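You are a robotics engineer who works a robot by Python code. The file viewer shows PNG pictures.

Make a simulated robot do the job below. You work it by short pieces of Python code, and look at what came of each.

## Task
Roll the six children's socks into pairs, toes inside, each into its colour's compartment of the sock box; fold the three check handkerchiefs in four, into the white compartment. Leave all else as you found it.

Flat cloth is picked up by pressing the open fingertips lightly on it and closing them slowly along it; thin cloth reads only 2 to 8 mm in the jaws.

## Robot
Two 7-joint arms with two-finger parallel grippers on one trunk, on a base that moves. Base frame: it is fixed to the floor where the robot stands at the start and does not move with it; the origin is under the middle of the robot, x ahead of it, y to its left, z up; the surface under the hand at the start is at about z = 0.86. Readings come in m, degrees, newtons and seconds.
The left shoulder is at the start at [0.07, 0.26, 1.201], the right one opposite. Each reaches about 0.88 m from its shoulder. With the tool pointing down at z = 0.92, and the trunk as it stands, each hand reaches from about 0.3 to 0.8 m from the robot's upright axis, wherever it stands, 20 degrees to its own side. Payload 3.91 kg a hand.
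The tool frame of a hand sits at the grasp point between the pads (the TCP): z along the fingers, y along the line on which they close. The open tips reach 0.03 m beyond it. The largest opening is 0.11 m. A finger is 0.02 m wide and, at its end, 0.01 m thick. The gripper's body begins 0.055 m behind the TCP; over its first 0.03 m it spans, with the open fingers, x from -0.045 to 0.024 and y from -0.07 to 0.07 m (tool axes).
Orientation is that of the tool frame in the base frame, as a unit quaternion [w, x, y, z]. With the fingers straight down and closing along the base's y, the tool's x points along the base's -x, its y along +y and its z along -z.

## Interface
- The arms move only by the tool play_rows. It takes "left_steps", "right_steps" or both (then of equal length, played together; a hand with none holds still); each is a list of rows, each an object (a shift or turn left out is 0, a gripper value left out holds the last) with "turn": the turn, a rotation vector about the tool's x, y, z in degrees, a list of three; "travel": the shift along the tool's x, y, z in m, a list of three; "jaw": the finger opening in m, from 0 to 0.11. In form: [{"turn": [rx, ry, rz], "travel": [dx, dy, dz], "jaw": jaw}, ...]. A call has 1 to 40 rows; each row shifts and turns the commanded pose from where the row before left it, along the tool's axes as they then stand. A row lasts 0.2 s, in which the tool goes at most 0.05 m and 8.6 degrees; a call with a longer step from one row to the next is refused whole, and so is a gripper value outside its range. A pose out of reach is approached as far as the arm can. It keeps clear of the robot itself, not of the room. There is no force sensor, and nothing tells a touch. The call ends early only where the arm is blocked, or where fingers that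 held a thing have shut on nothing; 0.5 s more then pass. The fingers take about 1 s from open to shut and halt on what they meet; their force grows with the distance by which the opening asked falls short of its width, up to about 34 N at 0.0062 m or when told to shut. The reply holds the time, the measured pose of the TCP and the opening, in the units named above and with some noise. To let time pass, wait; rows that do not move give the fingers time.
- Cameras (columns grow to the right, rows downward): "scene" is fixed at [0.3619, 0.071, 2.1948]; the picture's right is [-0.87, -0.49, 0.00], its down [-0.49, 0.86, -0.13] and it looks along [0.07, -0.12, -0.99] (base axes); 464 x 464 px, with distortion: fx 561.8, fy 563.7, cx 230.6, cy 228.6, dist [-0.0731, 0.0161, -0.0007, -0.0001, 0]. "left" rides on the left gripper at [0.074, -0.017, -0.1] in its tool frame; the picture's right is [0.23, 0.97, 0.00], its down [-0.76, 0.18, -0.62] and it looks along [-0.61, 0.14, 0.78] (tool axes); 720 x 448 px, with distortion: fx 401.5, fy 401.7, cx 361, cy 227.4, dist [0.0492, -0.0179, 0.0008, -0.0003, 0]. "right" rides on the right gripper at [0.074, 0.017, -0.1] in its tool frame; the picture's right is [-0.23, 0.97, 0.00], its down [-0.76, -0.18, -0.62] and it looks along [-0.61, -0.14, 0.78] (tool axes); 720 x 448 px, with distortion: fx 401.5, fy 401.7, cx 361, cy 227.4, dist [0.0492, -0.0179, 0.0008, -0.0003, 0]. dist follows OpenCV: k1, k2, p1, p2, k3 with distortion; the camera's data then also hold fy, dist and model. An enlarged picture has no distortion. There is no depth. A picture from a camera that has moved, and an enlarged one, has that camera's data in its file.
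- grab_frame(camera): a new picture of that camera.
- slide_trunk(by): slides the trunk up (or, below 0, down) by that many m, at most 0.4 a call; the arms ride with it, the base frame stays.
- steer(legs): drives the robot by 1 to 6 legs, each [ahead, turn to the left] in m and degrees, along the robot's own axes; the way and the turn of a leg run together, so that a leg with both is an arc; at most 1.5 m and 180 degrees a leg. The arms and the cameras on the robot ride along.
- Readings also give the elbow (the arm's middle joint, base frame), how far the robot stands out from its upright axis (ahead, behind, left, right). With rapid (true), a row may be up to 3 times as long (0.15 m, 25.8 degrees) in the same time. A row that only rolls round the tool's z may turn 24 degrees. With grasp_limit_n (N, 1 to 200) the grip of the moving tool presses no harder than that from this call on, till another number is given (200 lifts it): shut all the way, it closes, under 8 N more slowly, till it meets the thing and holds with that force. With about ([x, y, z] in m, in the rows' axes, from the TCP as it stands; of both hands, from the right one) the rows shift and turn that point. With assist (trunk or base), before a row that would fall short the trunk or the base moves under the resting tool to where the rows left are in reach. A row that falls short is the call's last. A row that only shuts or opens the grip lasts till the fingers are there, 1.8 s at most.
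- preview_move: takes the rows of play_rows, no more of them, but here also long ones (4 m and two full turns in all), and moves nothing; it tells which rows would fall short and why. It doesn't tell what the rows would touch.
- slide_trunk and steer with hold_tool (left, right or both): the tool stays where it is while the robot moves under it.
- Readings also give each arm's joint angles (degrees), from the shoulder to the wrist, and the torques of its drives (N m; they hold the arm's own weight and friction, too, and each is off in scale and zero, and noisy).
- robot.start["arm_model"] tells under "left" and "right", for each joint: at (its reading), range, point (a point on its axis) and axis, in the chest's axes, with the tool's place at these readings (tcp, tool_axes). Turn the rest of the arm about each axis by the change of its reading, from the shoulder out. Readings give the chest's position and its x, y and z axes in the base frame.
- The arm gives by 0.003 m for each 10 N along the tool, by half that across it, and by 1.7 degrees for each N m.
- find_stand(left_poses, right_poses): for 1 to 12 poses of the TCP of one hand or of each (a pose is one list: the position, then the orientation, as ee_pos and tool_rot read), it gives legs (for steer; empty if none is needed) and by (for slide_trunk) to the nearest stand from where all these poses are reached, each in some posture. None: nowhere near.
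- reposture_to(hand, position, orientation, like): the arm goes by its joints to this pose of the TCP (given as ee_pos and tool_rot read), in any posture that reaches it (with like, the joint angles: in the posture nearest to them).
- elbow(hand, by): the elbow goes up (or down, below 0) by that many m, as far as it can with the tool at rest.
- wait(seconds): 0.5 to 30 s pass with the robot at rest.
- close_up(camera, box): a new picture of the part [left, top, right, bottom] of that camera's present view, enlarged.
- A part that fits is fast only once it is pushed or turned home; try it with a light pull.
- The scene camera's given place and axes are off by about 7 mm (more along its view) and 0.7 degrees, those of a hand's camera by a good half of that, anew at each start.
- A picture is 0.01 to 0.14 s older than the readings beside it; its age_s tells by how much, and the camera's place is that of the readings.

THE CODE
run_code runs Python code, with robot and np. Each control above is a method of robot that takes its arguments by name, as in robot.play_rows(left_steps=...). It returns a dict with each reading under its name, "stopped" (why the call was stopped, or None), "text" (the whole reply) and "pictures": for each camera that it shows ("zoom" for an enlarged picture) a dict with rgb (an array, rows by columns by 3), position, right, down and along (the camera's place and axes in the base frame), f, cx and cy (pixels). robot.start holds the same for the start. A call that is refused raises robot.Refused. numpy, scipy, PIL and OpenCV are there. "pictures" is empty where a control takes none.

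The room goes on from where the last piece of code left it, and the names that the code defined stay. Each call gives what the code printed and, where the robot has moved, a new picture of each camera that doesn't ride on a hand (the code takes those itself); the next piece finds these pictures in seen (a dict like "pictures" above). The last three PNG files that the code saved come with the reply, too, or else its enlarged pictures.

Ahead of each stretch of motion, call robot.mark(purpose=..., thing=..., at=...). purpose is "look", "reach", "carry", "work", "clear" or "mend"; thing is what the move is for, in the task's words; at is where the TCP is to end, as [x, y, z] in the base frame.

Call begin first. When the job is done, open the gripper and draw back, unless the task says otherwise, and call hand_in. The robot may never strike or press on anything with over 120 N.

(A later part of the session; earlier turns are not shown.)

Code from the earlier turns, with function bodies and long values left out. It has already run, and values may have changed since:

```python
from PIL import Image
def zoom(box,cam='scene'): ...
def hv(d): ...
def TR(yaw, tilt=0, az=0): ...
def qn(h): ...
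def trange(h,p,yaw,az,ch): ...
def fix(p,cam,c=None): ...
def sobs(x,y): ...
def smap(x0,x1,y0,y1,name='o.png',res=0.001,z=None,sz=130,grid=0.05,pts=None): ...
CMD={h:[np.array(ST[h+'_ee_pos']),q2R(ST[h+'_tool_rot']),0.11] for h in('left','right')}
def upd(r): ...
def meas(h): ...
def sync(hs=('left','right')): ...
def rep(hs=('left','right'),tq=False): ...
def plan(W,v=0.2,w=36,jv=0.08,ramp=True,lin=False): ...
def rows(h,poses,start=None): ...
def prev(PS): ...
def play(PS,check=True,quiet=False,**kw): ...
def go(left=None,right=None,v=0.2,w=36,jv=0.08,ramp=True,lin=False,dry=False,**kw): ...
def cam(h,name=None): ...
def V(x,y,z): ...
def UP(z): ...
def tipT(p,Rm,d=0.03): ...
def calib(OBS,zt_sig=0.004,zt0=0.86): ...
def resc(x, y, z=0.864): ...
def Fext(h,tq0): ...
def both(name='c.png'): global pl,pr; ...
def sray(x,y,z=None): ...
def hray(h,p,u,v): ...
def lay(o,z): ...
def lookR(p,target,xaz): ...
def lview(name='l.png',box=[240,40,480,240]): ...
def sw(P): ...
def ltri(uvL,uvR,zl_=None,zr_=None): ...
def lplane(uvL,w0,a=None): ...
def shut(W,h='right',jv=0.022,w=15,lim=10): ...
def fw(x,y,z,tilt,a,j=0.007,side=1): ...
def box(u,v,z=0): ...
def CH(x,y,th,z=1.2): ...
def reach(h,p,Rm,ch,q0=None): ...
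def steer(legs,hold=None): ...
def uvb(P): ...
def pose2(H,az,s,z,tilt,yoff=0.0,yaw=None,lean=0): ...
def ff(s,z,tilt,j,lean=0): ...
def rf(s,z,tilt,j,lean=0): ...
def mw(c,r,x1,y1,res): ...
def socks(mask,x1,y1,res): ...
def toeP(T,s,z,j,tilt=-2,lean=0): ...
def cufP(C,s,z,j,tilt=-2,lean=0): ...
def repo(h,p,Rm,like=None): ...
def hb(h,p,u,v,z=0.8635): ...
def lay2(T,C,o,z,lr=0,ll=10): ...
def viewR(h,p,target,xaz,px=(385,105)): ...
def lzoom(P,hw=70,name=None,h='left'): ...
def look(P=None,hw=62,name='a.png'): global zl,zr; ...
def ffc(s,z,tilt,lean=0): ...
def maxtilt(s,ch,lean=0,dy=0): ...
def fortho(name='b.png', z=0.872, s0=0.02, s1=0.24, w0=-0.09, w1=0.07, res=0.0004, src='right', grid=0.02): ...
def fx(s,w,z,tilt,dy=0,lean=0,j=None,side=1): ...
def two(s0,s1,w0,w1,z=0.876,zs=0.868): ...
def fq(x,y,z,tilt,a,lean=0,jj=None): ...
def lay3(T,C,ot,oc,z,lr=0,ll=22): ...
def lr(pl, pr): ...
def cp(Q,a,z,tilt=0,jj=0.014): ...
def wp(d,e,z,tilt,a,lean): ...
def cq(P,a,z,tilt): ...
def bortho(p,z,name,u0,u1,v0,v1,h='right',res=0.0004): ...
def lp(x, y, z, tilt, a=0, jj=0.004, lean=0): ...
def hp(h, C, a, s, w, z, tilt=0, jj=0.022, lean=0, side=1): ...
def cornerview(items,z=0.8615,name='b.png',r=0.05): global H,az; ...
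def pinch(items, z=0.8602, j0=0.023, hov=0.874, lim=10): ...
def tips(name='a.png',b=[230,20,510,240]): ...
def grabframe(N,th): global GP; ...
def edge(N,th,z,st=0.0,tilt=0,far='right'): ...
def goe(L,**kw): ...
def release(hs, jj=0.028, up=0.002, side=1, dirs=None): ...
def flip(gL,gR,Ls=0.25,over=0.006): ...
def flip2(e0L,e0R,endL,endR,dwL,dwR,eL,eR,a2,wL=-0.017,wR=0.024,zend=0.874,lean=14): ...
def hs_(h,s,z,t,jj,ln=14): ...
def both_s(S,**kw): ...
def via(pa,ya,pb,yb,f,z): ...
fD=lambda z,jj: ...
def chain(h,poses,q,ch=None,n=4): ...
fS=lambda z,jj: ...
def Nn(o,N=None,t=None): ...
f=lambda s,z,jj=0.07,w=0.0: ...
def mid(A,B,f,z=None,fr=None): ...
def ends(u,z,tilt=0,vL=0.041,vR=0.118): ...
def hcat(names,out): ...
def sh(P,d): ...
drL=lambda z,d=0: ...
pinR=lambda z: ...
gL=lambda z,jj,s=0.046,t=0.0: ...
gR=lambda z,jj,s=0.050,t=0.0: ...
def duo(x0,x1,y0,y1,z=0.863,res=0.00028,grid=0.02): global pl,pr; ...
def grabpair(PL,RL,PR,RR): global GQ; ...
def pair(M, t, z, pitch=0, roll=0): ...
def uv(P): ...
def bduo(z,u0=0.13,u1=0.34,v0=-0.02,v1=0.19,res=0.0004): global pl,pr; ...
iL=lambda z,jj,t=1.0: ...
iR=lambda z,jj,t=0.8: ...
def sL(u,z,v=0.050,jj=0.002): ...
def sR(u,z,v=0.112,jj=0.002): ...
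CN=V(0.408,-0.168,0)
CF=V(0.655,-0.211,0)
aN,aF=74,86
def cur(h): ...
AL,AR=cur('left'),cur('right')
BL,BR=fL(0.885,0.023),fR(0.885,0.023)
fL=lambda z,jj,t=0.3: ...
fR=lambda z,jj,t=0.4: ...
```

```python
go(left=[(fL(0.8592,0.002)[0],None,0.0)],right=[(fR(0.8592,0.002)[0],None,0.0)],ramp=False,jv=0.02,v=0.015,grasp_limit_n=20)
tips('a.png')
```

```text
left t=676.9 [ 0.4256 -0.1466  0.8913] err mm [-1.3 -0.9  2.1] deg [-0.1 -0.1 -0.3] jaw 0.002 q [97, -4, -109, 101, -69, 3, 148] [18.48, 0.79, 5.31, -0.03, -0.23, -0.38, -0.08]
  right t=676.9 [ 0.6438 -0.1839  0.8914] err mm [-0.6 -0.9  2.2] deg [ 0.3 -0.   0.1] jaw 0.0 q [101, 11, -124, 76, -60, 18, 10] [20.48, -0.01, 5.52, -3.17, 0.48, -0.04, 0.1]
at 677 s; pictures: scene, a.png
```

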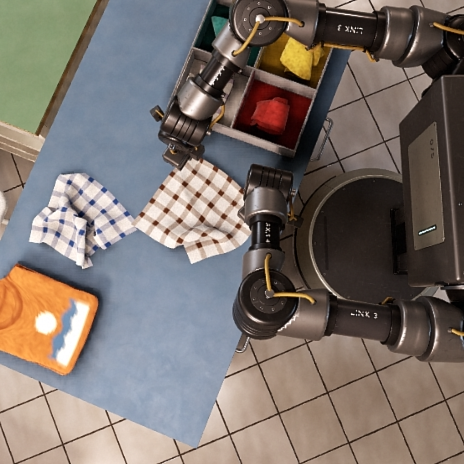

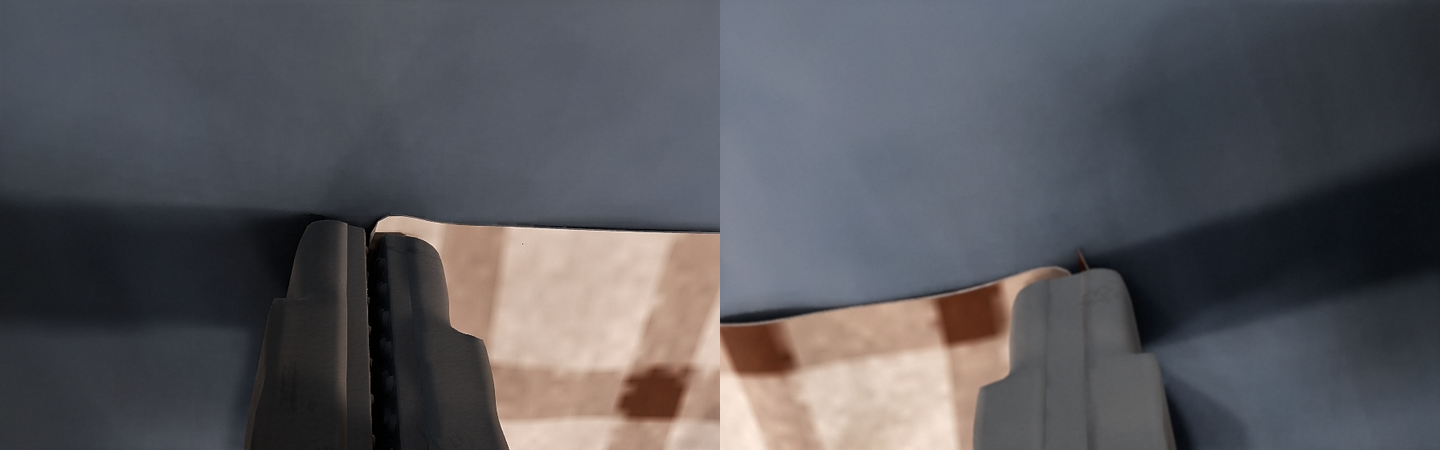

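```python
CMD['right'][2]=0.001
go(left=[(fL(0.8607,0.002)[0],None,None),(None,None,None)],right=[fR(0.864,0.012,0),fR(0.876,0.032,0)],jv=0.05,v=0.04)
cornerview([('right',CF,aF)],z=0.8615);tips('a.png')
```

```text
left t=678.4 [ 0.4259 -0.1458  0.8913] err mm [-1.  -0.1  0.6] deg [-0.1 -0.1 -0.3] jaw 0.002 q [97, -4, -109, 101, -69, 3, 148] [19.45, 0.02, 5.91, -0.13, -0.1, -0.48, 0.01]
  right t=678.4 [ 0.6434 -0.1987  0.9055] err mm [ 0.  -0.5 -0.5] deg [-0.1  0.   0.1] jaw 0.0314 q [102, 14, -124, 81, -61, 17, 11] [23.05, 0.74, 6.32, -3.83, 0.07, 0.31, 0.19]
at 678 s; pictures: scene, b.png, a.png
```

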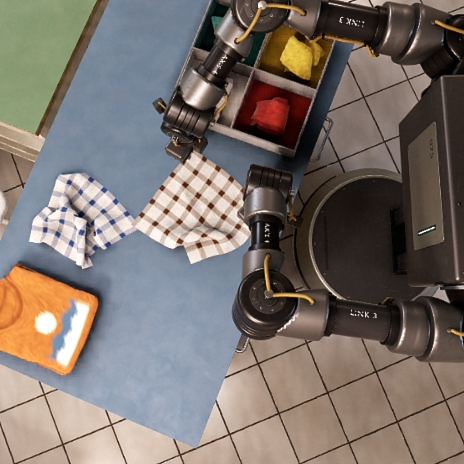

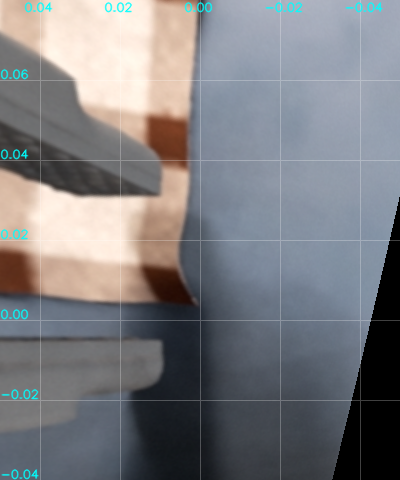

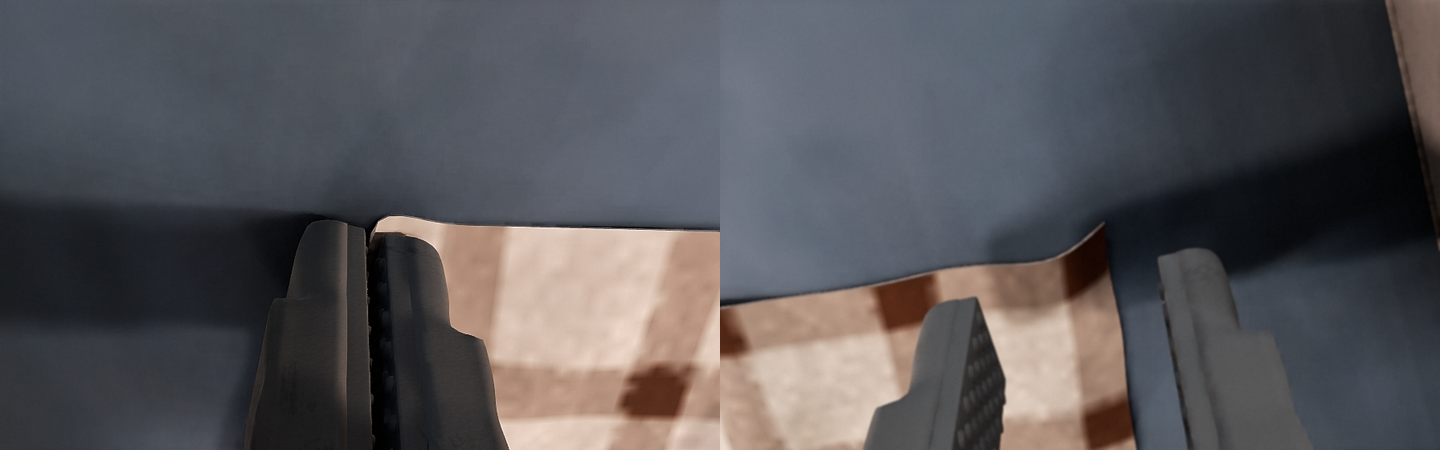

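```python
fR=lambda z,jj,t=0.3:hp('right',CF,aF,0.0355,-0.0145,z,t,jj)
go(right=[fR(0.872,0.026),fR(0.859,0.026)],v=0.04)
go(right=[fR(0.859,0.013)],jv=0.02,ramp=False,lin=True,grasp_limit_n=14)
tips('a.png')
```

```text
right t=679.6 [ 0.6424 -0.1879  0.8913] err mm [ 0.3 -0.5  2.2] deg [ 0.3 -0.   0.1] jaw 0.0255 q [101, 12, -124, 78, -61, 17, 11] [20.18, 1.15, 5.28, -3.08, 0.64, 0.05, 0.08]
  right t=680.7 [ 0.6422 -0.1821  0.8913] err mm [-0.4 -1.2  2.3] deg [ 0.3 -0.1  0.1] jaw 0.0118 q [100, 11, -124, 76, -61, 17, 11] [19.12, -0.24, 6.04, -2.96, 0.63, 0.09, 0.11]
at 681 s; pictures: scene, a.png
```

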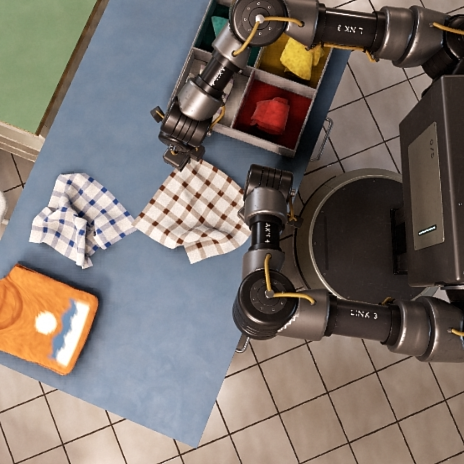

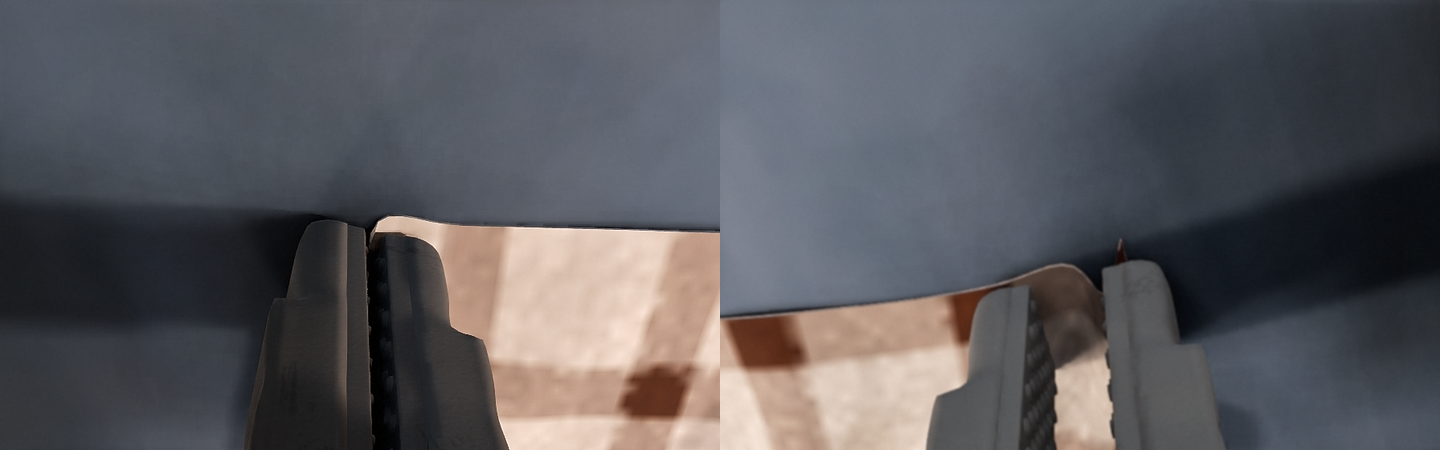

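```python
go(right=[(fR(0.8595,0.002)[0],None,0.0)],ramp=False,jv=0.015,v=0.012,grasp_limit_n=12)
z=zoom([300,90,440,200],'right');Image.fromarray(z['rgb']).save('a.png')
```

```text
right t=682.2 [ 0.6424 -0.1769  0.8914] err mm [-0.6 -1.5  1.9] deg [ 0.2 -0.   0.1] jaw 0.0022 q [100, 10, -124, 75, -61, 18, 10] [20.43, 0.42, 5.26, -3.61, 0.38, 0.02, 0.18]
at 682 s; pictures: scene, a.png
```

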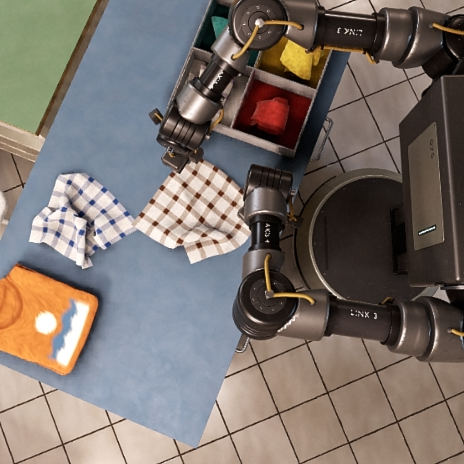

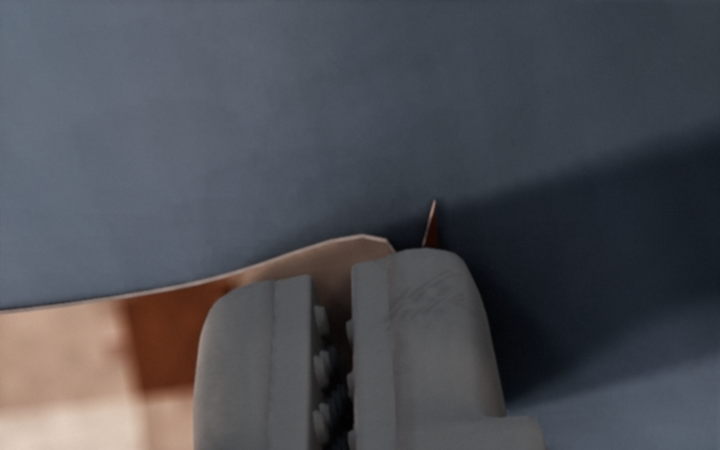

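```python
PL0,PR0=fL(0.8607,0.002)[0],fR(0.8607,0.002)[0]
robot.mark(purpose='work',thing='brown check handkerchief',at=[float(x) for x in PL0+V(0,0.02,0.06)])
D=[V(0,0.002,0.02),V(0.0,0.012,0.06)]
go(left=[(PL0+d,None,None) for d in D],right=[(PR0+d,None,None) for d in D],v=0.08)
both();tips('a.png')
```

```text
left t=683.7 [ 0.4267 -0.1333  0.9511] err mm [-0.2  0.4  0.4] deg [-0.1 -0.1 -0.3] jaw 0.002 q [104, -1, -105, 104, -72, 10, 148] [20.38, 1.22, 6.47, -0.9, -0.03, -0.26, -0.04]
  right t=683.7 [ 0.6429 -0.1639  0.9501] err mm [-0.1 -0.5 -0.6] deg [0.2 0.1 0.1] jaw 0.0022 q [106, 9, -122, 74, -66, 23, 10] [23.54, 1.22, 6.7, -3.46, 0.11, 0.19, 0.14]
at 684 s; pictures: scene, c.png, a.png
```

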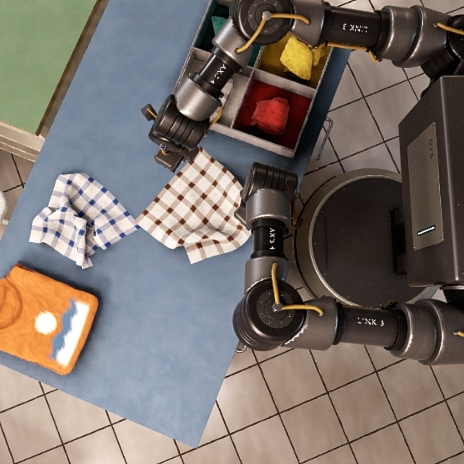

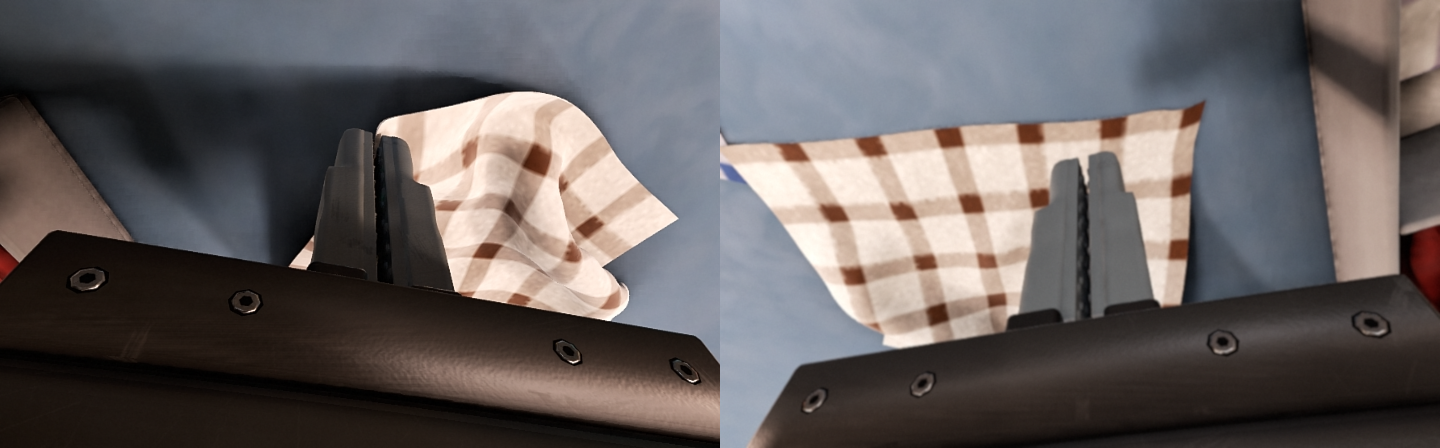

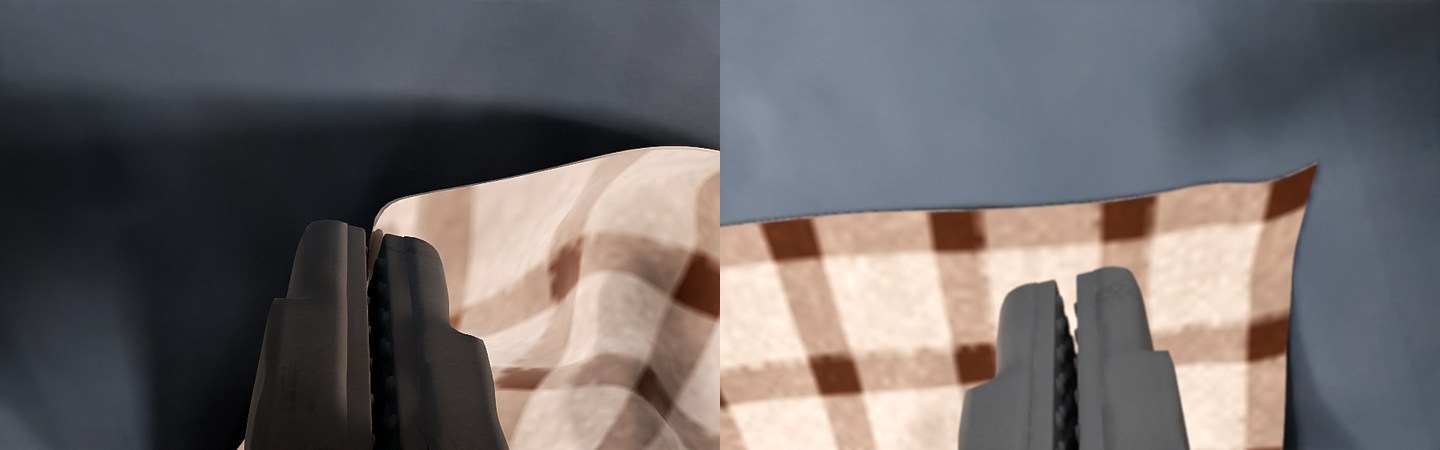

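```python
cornerview([('right',CF,aF)],z=0.8615)
```

```text
at 684 s; pictures: b.png
```

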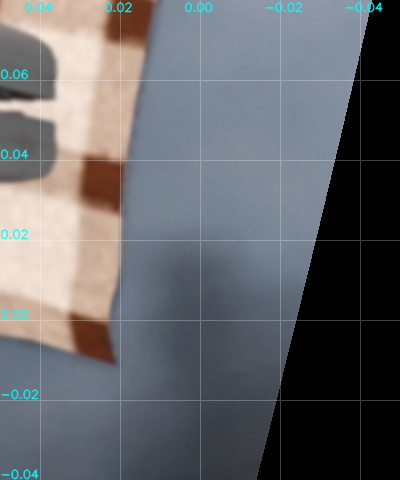

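```python
CF=CF-0.011*hv(86)-0.021*hv(-4);aF=82
fR=lambda z,jj,t=0.0:hp('right',CF,aF,0.041,-0.016,z,t,jj)
robot.mark(purpose='mend',thing='brown check handkerchief',at=[float(x) for x in fR(0.8585,0.002)[0]])
go(right=[fR(0.885,0.033),fR(0.872,0.033),fR(0.8585,0.033)],v=0.07,grasp_limit_n=200)
go(right=[fR(0.8585,0.016)],jv=0.02,ramp=False,lin=True)
z=zoom([280,70,460,210],'right');Image.fromarray(z['rgb']).save('a.png')
```

```text
right t=685.5 [ 0.6207 -0.1943  0.8913] err mm [-0.1 -0.3  2.8] deg [-0.  -0.2 -0.1] jaw 0.0328 q [101, 13, -122, 84, -62, 13, 19] [18.74, 0.61, 5.34, -0.36, 0.04, 0.52, 0.15]
  right t=686.8 [ 0.6219 -0.1869  0.8913] err mm [-0.1 -1.3  2.8] deg [-0.1 -0.2 -0.3] jaw 0.0148 q [100, 12, -122, 82, -62, 14, 19] [19.38, 0.23, 5.32, -2.43, 0.62, 0.13, 0.11]
at 687 s; pictures: scene, a.png
```

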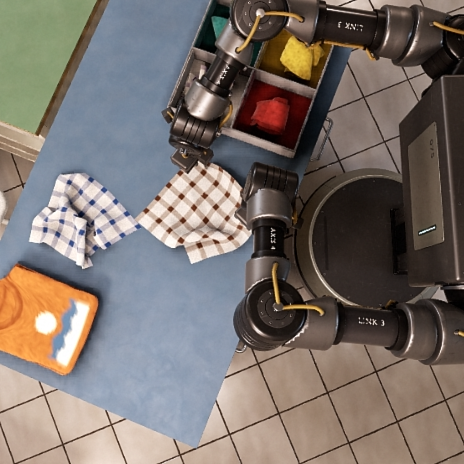

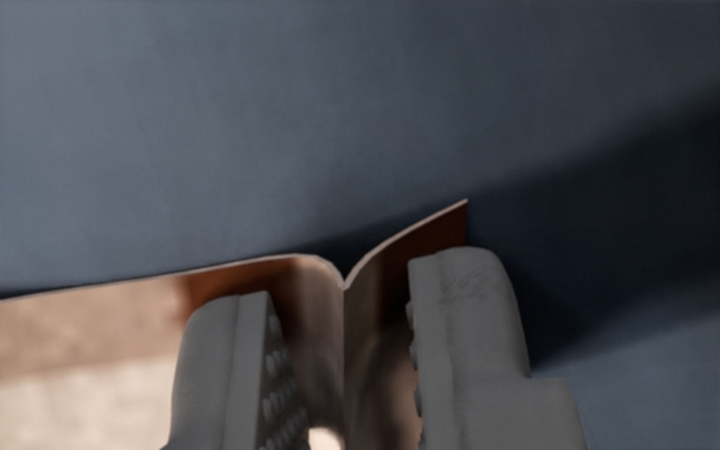

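```python
go(right=[(fR(0.859,0.002)[0],None,0.0)],ramp=False,jv=0.02,v=0.015)
z=zoom([280,70,460,210],'right');Image.fromarray(z['rgb']).save('a.png')
PR0=fR(0.8607,0.002)[0]
robot.mark(purpose='work',thing='brown check handkerchief',at=[float(x) for x in PR0+V(0.015,0.01,0.05)])
go(right=[(PR0+V(0.003,0.002,0.018),None,None),(PR0+V(0.014,0.008,0.048),None,None)],v=0.07)
both()
```

```text
right t=688.1 [ 0.6228 -0.1799  0.8913] err mm [-0.2 -1.2  2.3] deg [ 0.2 -0.1  0.1] jaw 0.0022 q [100, 11, -122, 81, -62, 14, 18] [18.76, -0.86, 5.81, -2.8, 0.69, 0.07, 0.23]
  right t=689.4 [ 0.6374 -0.1713  0.9383] err mm [ 0.4 -0.6 -0.4] deg [ 0.3 -0.   0.1] jaw 0.0022 q [104, 11, -121, 78, -65, 20, 15] [23.34, 1.19, 6.37, -3.85, 0.0, 0.34, 0.11]
at 690 s; pictures: scene, a.png, c.png
```

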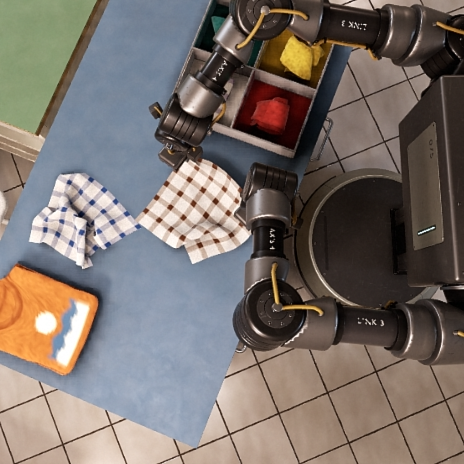

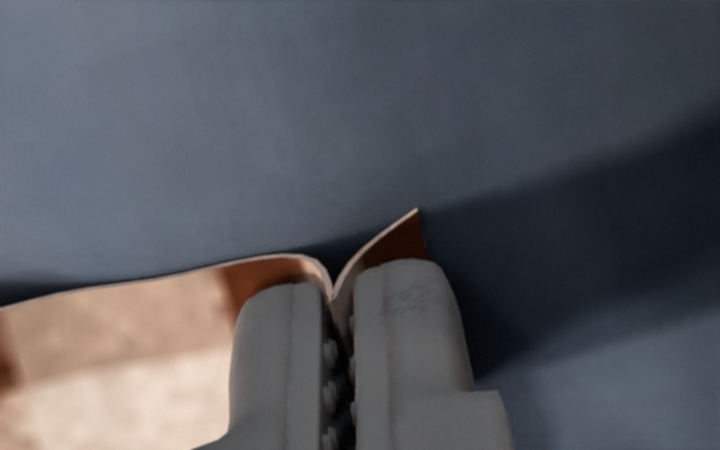

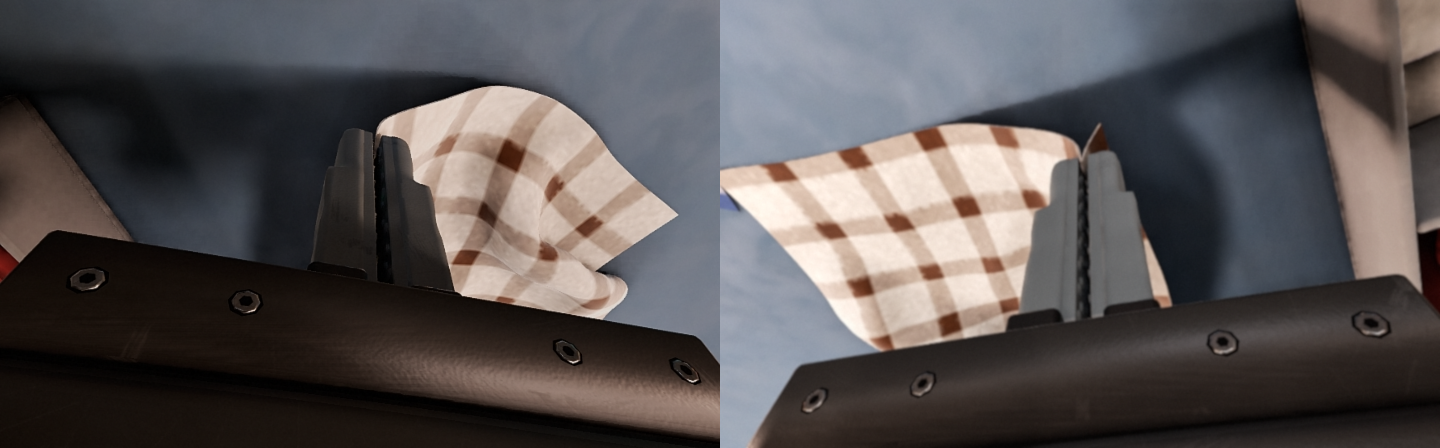

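```python
def g1(N,th,o,z,phi=90,sL=0.028,sR=0.040,xl=0.014,xr=0.231,yl=-6,yr=183):
    # o,z: left tip (o to the left of N); phi: slope of the held half, 90 = hanging
    d=sR-sL;c,s=np.cos(np.radians(phi)),np.sin(np.radians(phi));out={}
    for h,x,oo,zz,yw in(('left',xl,o,z,yl),('right',xr,o+d*c,z-d*s,yr)):
        out[h]=(V(N[0],N[1],zz+0.03)+x*hv(th)+oo*hv(th+90),TR(th+yw))
    return out
N0=V(0.40,-0.19,0);th=-2.0
L=[g1(V(0.413,-0.17,0),-7,0.05,0.98,70),g1(V(0.405,-0.18,0),-4,0.04,1.06),g1(N0,th,0.008,1.112)]
robot.mark(purpose='work',thing='brown check handkerchief',at=[float(x) for x in L[-1]['left'][0]])
print(CMD['left'][0],CMD['right'][0],L[0]['left'][0],L[0]['right'][0])
goe(L,v=0.12,w=30)
both()
z=zoom([150,110,290,250]);Image.fromarray(z['rgb']).save('a.png')
```

```text
[ 0.42688283 -0.13368321  0.95070482] [ 0.63700647 -0.17067083  0.9387    ] [ 0.43298911 -0.12207886  1.01      ] [ 0.64887181 -0.14445086  0.99872369]
  left t=692.3 [ 0.4136 -0.1816  1.1423] err mm [-0.7  0.9  0.3] deg [ 0.   0.  -0.1] jaw 0.002 q [130, -4, -98, 102, -70, 37, 161] [16.87, 4.9, 5.83, -3.86, 0.03, -0.31, -0.03]
  right t=692.3 [ 0.6317 -0.191   1.1295] err mm [ 0.6 -0.9 -0.5] deg [-0.   0.2  0. ] jaw 0.0022 q [127, 10, -125, 79, -71, 41, 3] [20.28, 0.62, 5.55, -5.24, 0.03, 0.12, 0.14]
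at 694 s; pictures: scene, c.png, a.png
```

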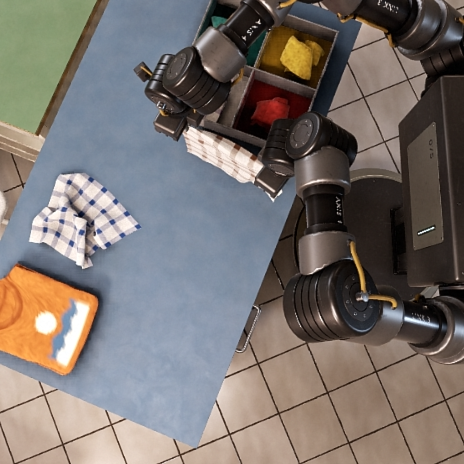

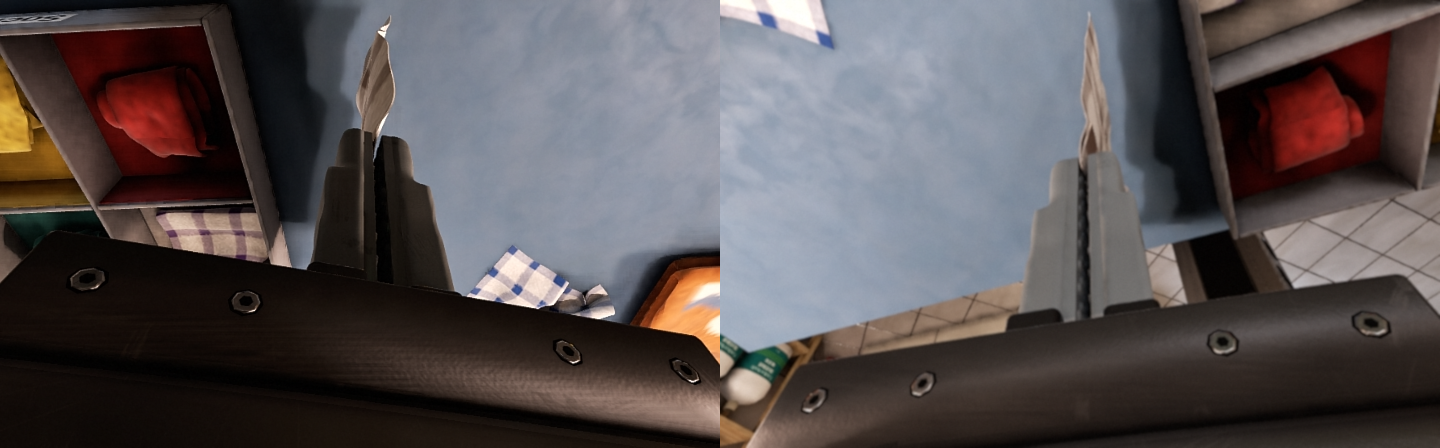

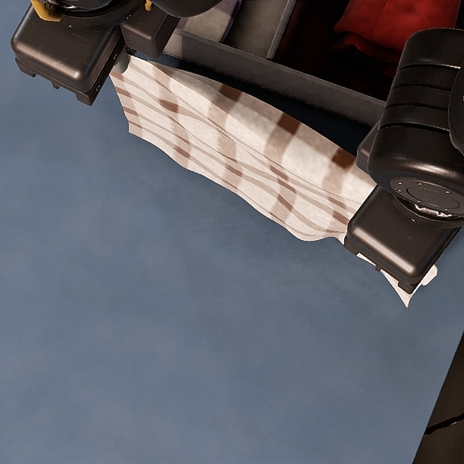

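```python
L=[g1(N0,th,0.014,1.083),g1(N0,th,0.058,1.04),g1(N0,th,0.133,0.966)]
robot.mark(purpose='work',thing='brown check handkerchief',at=[float(x) for x in L[-1]['left'][0]])
goe(L,v=0.09,w=30)
smap(0.34,0.72,-0.28,0.02,'o.png',res=0.0005,sz=80,z=0.862,grid=0.02)
cornerview([('left',N0,th+90),('right',N0+0.25*hv(th),th+90)],z=0.8615)
```

```text
left t=697.4 [ 0.4182 -0.0573  0.9959] err mm [-0.4  0.3 -0.1] deg [-0.1 -0.1 -0.3] jaw 0.002 q [114, 8, -112, 108, -65, 17, 151] [20.55, 0.33, 6.18, -1.37, -0.09, -0.37, 0.03]
  right t=697.4 [ 0.6356 -0.0659  0.9837] err mm [ 0.1 -0.8 -0.3] deg [ 0.1  0.  -0.1] jaw 0.0022 q [107, -11, -133, 48, -63, 42, 2] [24.69, 3.9, 3.82, -5.1, 0.16, 0.03, 0.16]
at 697 s; pictures: scene, o.png, b.png
```

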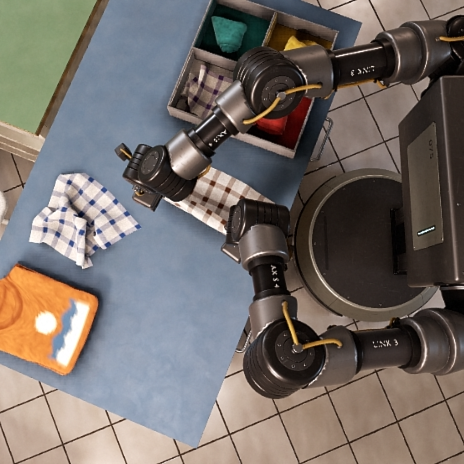

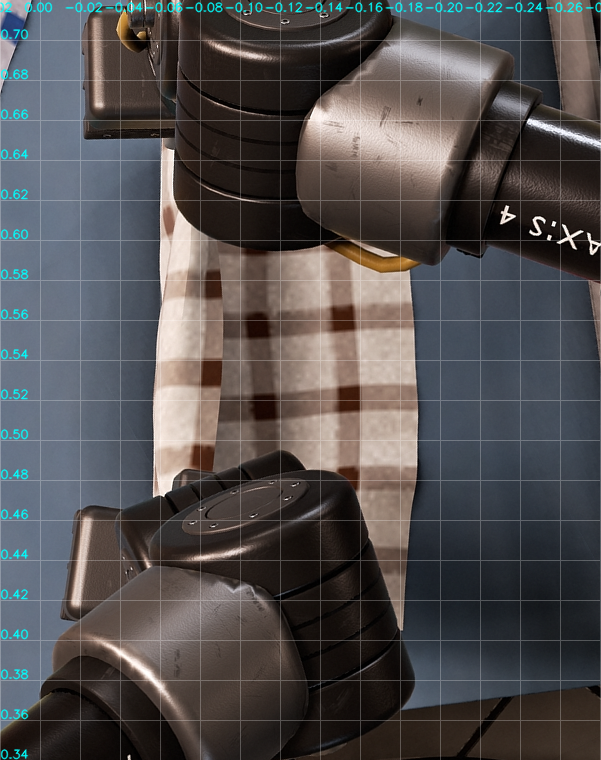

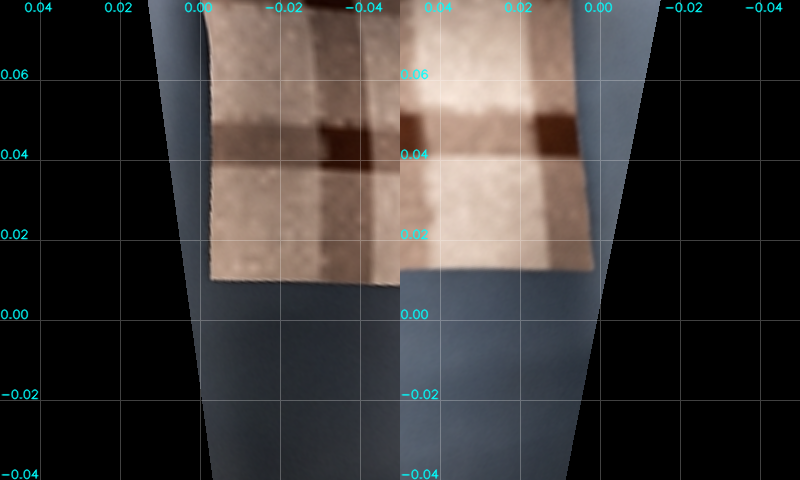

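```python
th=-1.5;N1=N0+0.009*hv(88)+0.001*hv(-2)
L=[g1(N1,th,0.080,0.946,65),g1(N1,th,0.048,0.922,40),g1(N1,th,0.031,0.895,20)]
robot.mark(purpose='work',thing='brown check handkerchief',at=[float(x) for x in L[-1]['left'][0]])
goe(L,v=0.08,w=30)
smap(0.34,0.72,-0.28,0.02,'o.png',res=0.0005,sz=80,z=0.868,grid=0.02)
both()
```

```text
left t=699.7 [ 0.416  -0.1497  0.9255] err mm [-0.1  0.7  0.5] deg [-0.1 -0.1 -0.1] jaw 0.002 q [105, -4, -113, 106, -63, 8, 162] [19.22, 1.24, 5.97, -0.49, 0.1, -0.47, -0.04]
  right t=699.7 [ 0.6337 -0.1448  0.9201] err mm [ 0.4  0.  -0.8] deg [ 0.  -0.1 -0.1] jaw 0.0022 q [103, 6, -124, 72, -63, 22, 6] [23.38, 0.65, 5.75, -4.47, -0.02, 0.31, 0.2]
at 700 s; pictures: scene, o.png, c.png
```

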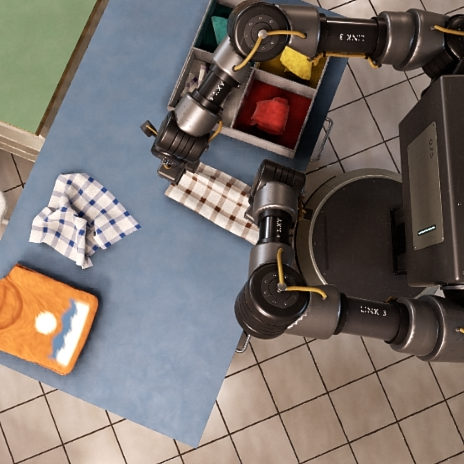

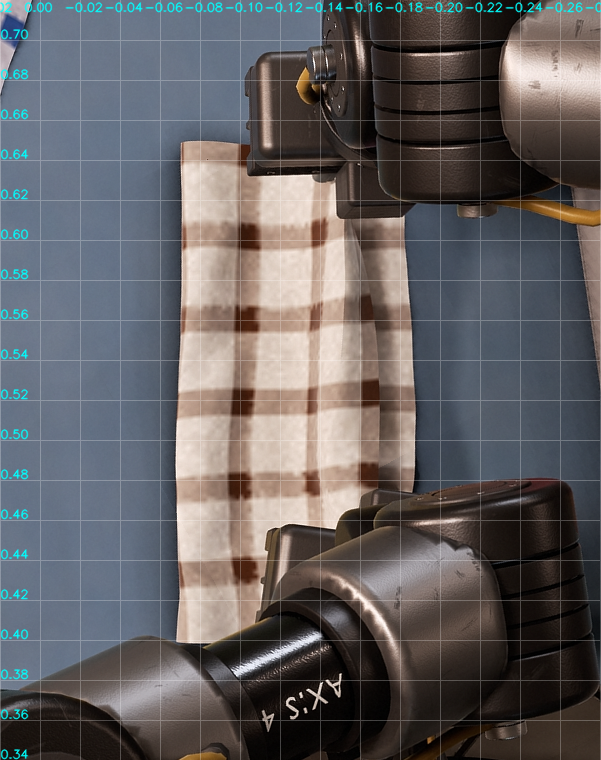

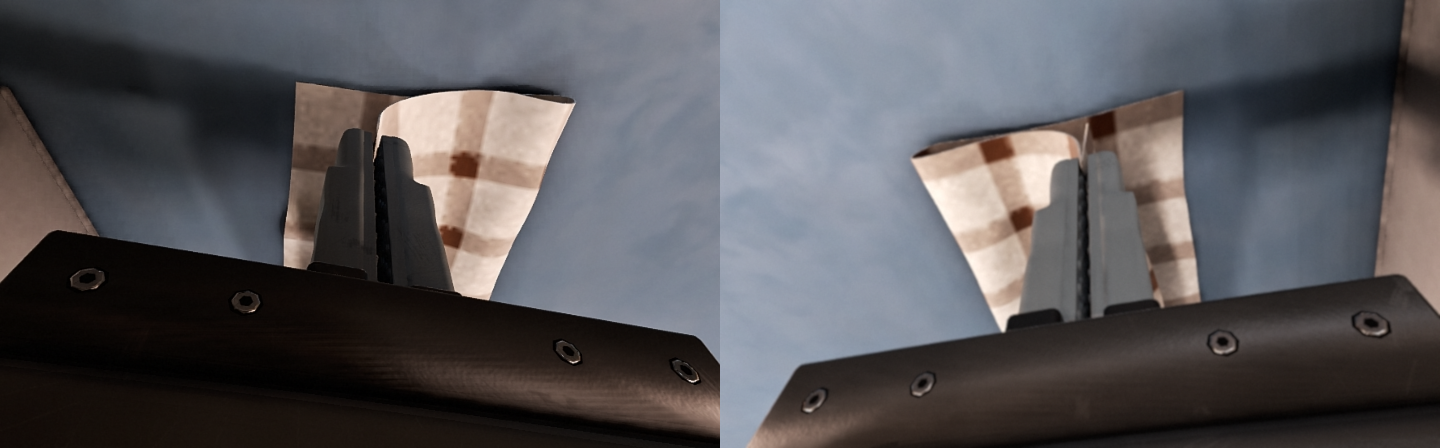

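```python
robot.mark(purpose='clear',thing='brown check handkerchief',at=[float(x) for x in CMD['left'][0]+UP(0.012)])
def drop(dirs,jj=0.045,up=0.012):
    W={}
    for h in dirs:
        p,Rm,_=CMD[h];y=Rm[:,1]*np.sign(Rm[:,1]@dirs[h]);CMD[h][2]=0.002
        W[h]=[(p-y*(jj-0.002)/2*0.8+UP(up),Rm,jj)]
    go(**W,jv=0.075,ramp=False,grasp_limit_n=200,quiet=True)
drop({'left':hv(th+90),'right':hv(th+90)})
smap(0.34,0.72,-0.28,0.02,'o.png',res=0.0005,sz=80,z=0.864,grid=0.02)
both();cornerview([('left',N1,th+90),('right',N1+0.248*hv(th),th+90)],z=0.862)
```

```text
at 701 s; pictures: scene, o.png, b.png
```

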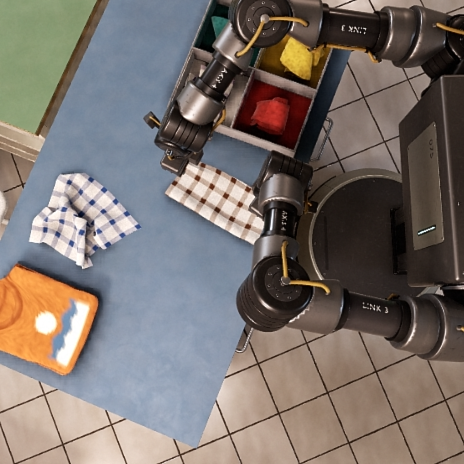

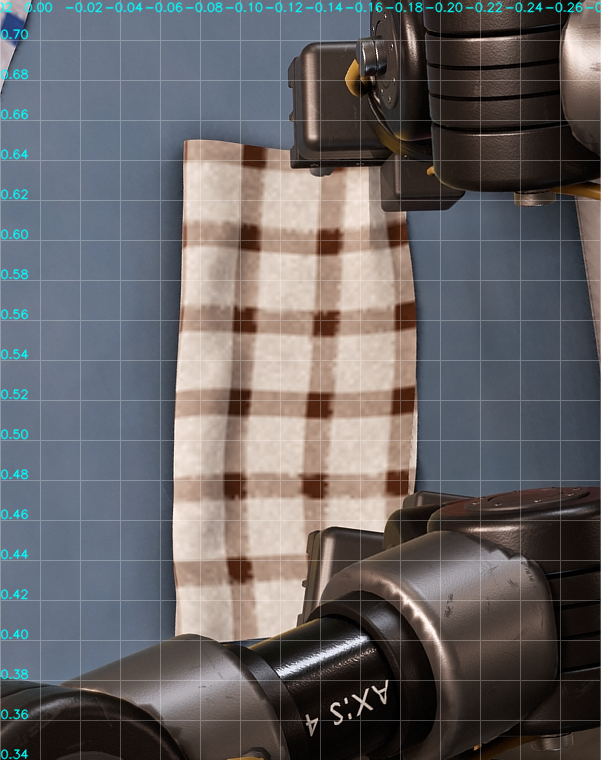

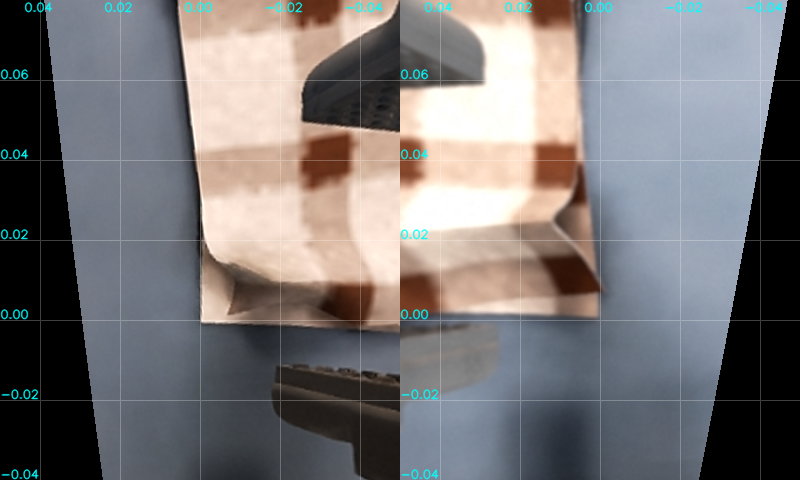

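```python
FL={'left':0,'right':180};a2=-0.5
eL=V(0.398,-0.068,0);eR=V(0.401,-0.181,0)
gL=lambda z,jj,s=0.050,t=-0.1:hp('left',eL,a2,s,0.016,z+0.0024,t,jj,-14)
gR=lambda z,jj,s=0.050,t=0.1:hp('right',eR,a2,s,-0.032,z+0.0024,t,jj,14)
AL,AR=cur('left'),cur('right');BL,BR=gL(0.886,0.038),gR(0.886,0.038)
WL=[mid(AL,BL,0.7,0.94,0.5),mid(AL,BL,1.0,0.93,0.92),BL]
WR=[mid(AR,BR,0.3,0.945,0.5),mid(AR,BR,0.85,0.932,0.92),BR]
robot.mark(purpose='reach',thing='brown check handkerchief',at=[float(x) for x in BL[0]])
go(left=WL,right=WR,v=0.15,w=40)
duo(0.37,0.50,-0.20,-0.04,res=0.00025);both()
```

```text
left t=704.1 [ 0.4292 -0.0768  0.9178] err mm [0.3 0.2 0.3] deg [ 0.1 -0.2 -0.3] jaw 0.0381 q [107, 10, -122, 104, -45, 15, 64] [22.07, -0.03, 6.36, -0.49, 0.43, -0.39, 0.0]
  right t=704.1 [ 0.4323 -0.157   0.9171] err mm [ 0.  -0.5 -0.4] deg [ 0.2  0.  -0.1] jaw 0.0378 q [94, 12, -100, 118, -70, -11, 135] [19.54, 1.34, 7.84, -1.56, 0.63, 0.08, 0.16]
at 704 s; pictures: scene, b.png, c.png
```

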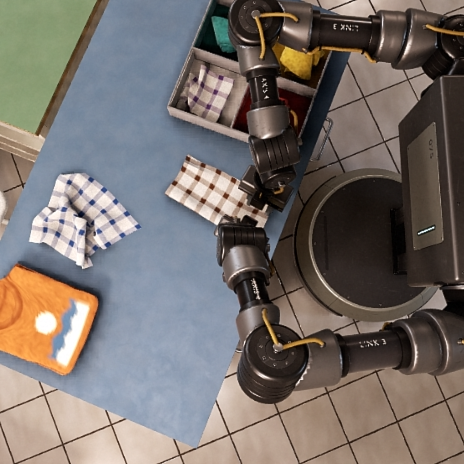

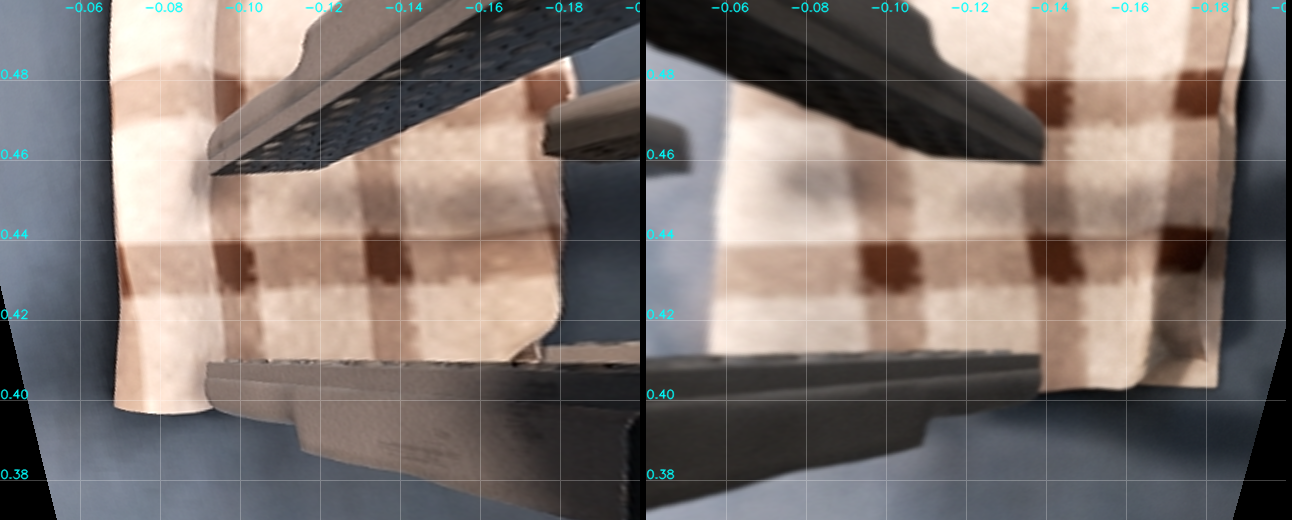

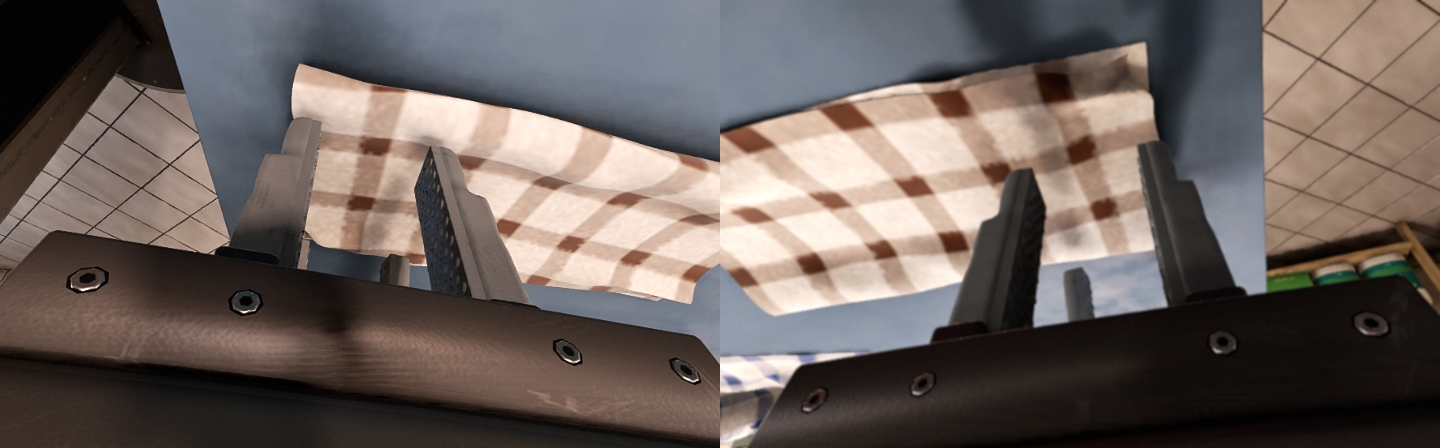

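```python
a2=1.0
fL=lambda z,jj:gL(z,jj,0.050);fR=lambda z,jj:gR(z,jj,0.052)
robot.mark(purpose='reach',thing='brown check handkerchief',at=[float(x) for x in fL(0.858,0.002)[0]])
go(left=[fL(0.876,0.038),fL(0.858,0.038)],right=[fR(0.876,0.038),fR(0.858,0.038)],v=0.06)
go(left=[fL(0.858,0.016)],right=[fR(0.858,0.016)],jv=0.022,ramp=False,lin=True)
tips('a.png',[220,30,500,280])
```

```text
left t=705.4 [ 0.429  -0.0758  0.8932] err mm [-0.1  0.4  3.7] deg [ 0.1 -0.2 -0.5] jaw 0.0381 q [104, 9, -124, 103, -43, 13, 64] [18.58, -1.24, 4.0, -0.37, 0.11, -0.49, 0.02]
  right t=705.4 [ 0.4337 -0.1565  0.8931] err mm [ 0.1 -0.8  3.6] deg [ 0.3  0.1 -0.2] jaw 0.0378 q [90, 12, -102, 116, -68, -14, 130] [15.41, 1.04, 4.94, -0.24, 0.21, 0.41, 0.14]
  left t=706.7 [ 0.4389 -0.0761  0.8932] err mm [-1.2 -0.1  3.7] deg [0.  0.2 0. ] jaw 0.0151 q [104, 8, -124, 100, -44, 15, 64] [19.21, -0.69, 5.03, -1.34, 0.21, -0.8, -0.05]
  right t=706.7 [ 0.4428 -0.1558  0.8931] err mm [-1.8 -0.3  3.6] deg [0.3 0.3 0.1] jaw 0.0148 q [90, 13, -102, 114, -68, -13, 128] [16.43, 2.08, 4.69, -1.04, -0.38, -0.1, 0.12]
at 707 s; pictures: scene, a.png
```

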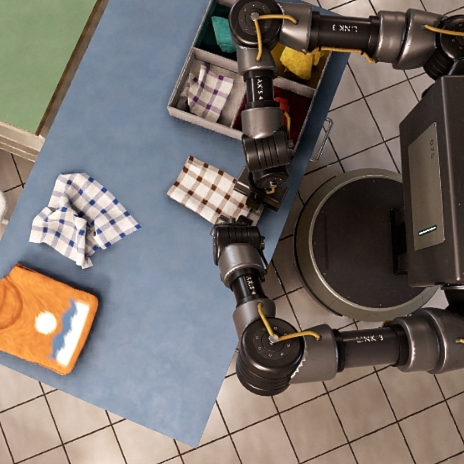

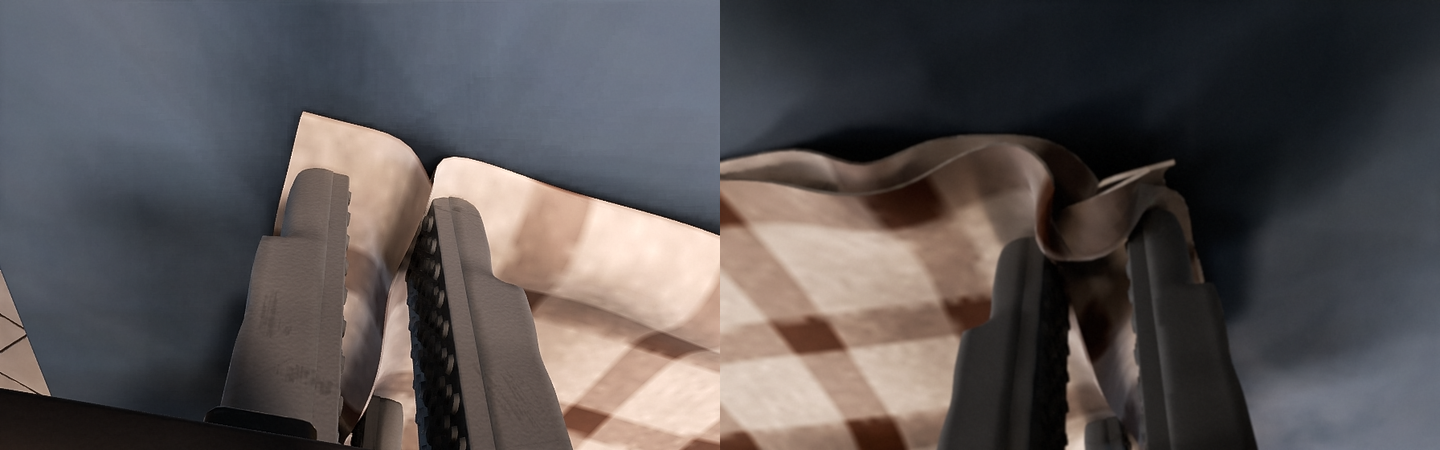

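```python
go(left=[(fL(0.8585,0.002)[0],None,0.0)],right=[(fR(0.8585,0.002)[0],None,0.0)],ramp=False,jv=0.02,v=0.015)
tips('a.png',[220,30,500,280])
PL0,PR0=CMD['left'][0].copy(),CMD['right'][0].copy()
robot.mark(purpose='carry',thing='brown check handkerchief',at=[float(x) for x in PL0+V(0.01,0,0.045)])
D=[V(0.002,0,0.02),V(0.008,0.0,0.045)]
go(left=[(PL0+d,None,None) for d in D],right=[(PR0+d,None,None) for d in D],v=0.06)
tips('b.png',[220,30,500,280])
```

```text
left t=707.9 [ 0.4457 -0.0765  0.8931] err mm [-1.4 -0.6  3.1] deg [ 0.  -0.1  0. ] jaw 0.0034 q [104, 8, -124, 99, -44, 15, 64] [19.79, -0.16, 4.45, -1.47, 0.12, -0.84, -0.03]
  right t=707.9 [ 0.4497 -0.155   0.8931] err mm [-1.9  0.4  3.1] deg [0.3 0.3 0.1] jaw 0.0025 q [90, 14, -102, 114, -67, -13, 126] [15.95, 2.16, 4.37, -0.8, -0.74, 0.11, 0.12]
  left t=709.3 [ 0.4553 -0.0758  0.9353] err mm [0.2 0.1 0.3] deg [ 0.1 -0.2  0. ] jaw 0.0034 q [108, 8, -121, 99, -46, 20, 64] [21.33, 0.45, 5.75, -1.81, 0.06, -0.47, -0.07]
  right t=709.3 [ 0.4598 -0.1561  0.9345] err mm [ 0.2 -0.7 -0.5] deg [0.1 0.1 0.2] jaw 0.002 q [96, 15, -100, 115, -69, -7, 128] [19.44, 1.06, 8.23, -0.04, 0.06, 0.31, 0.18]
at 710 s; pictures: scene, a.png, b.png
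```

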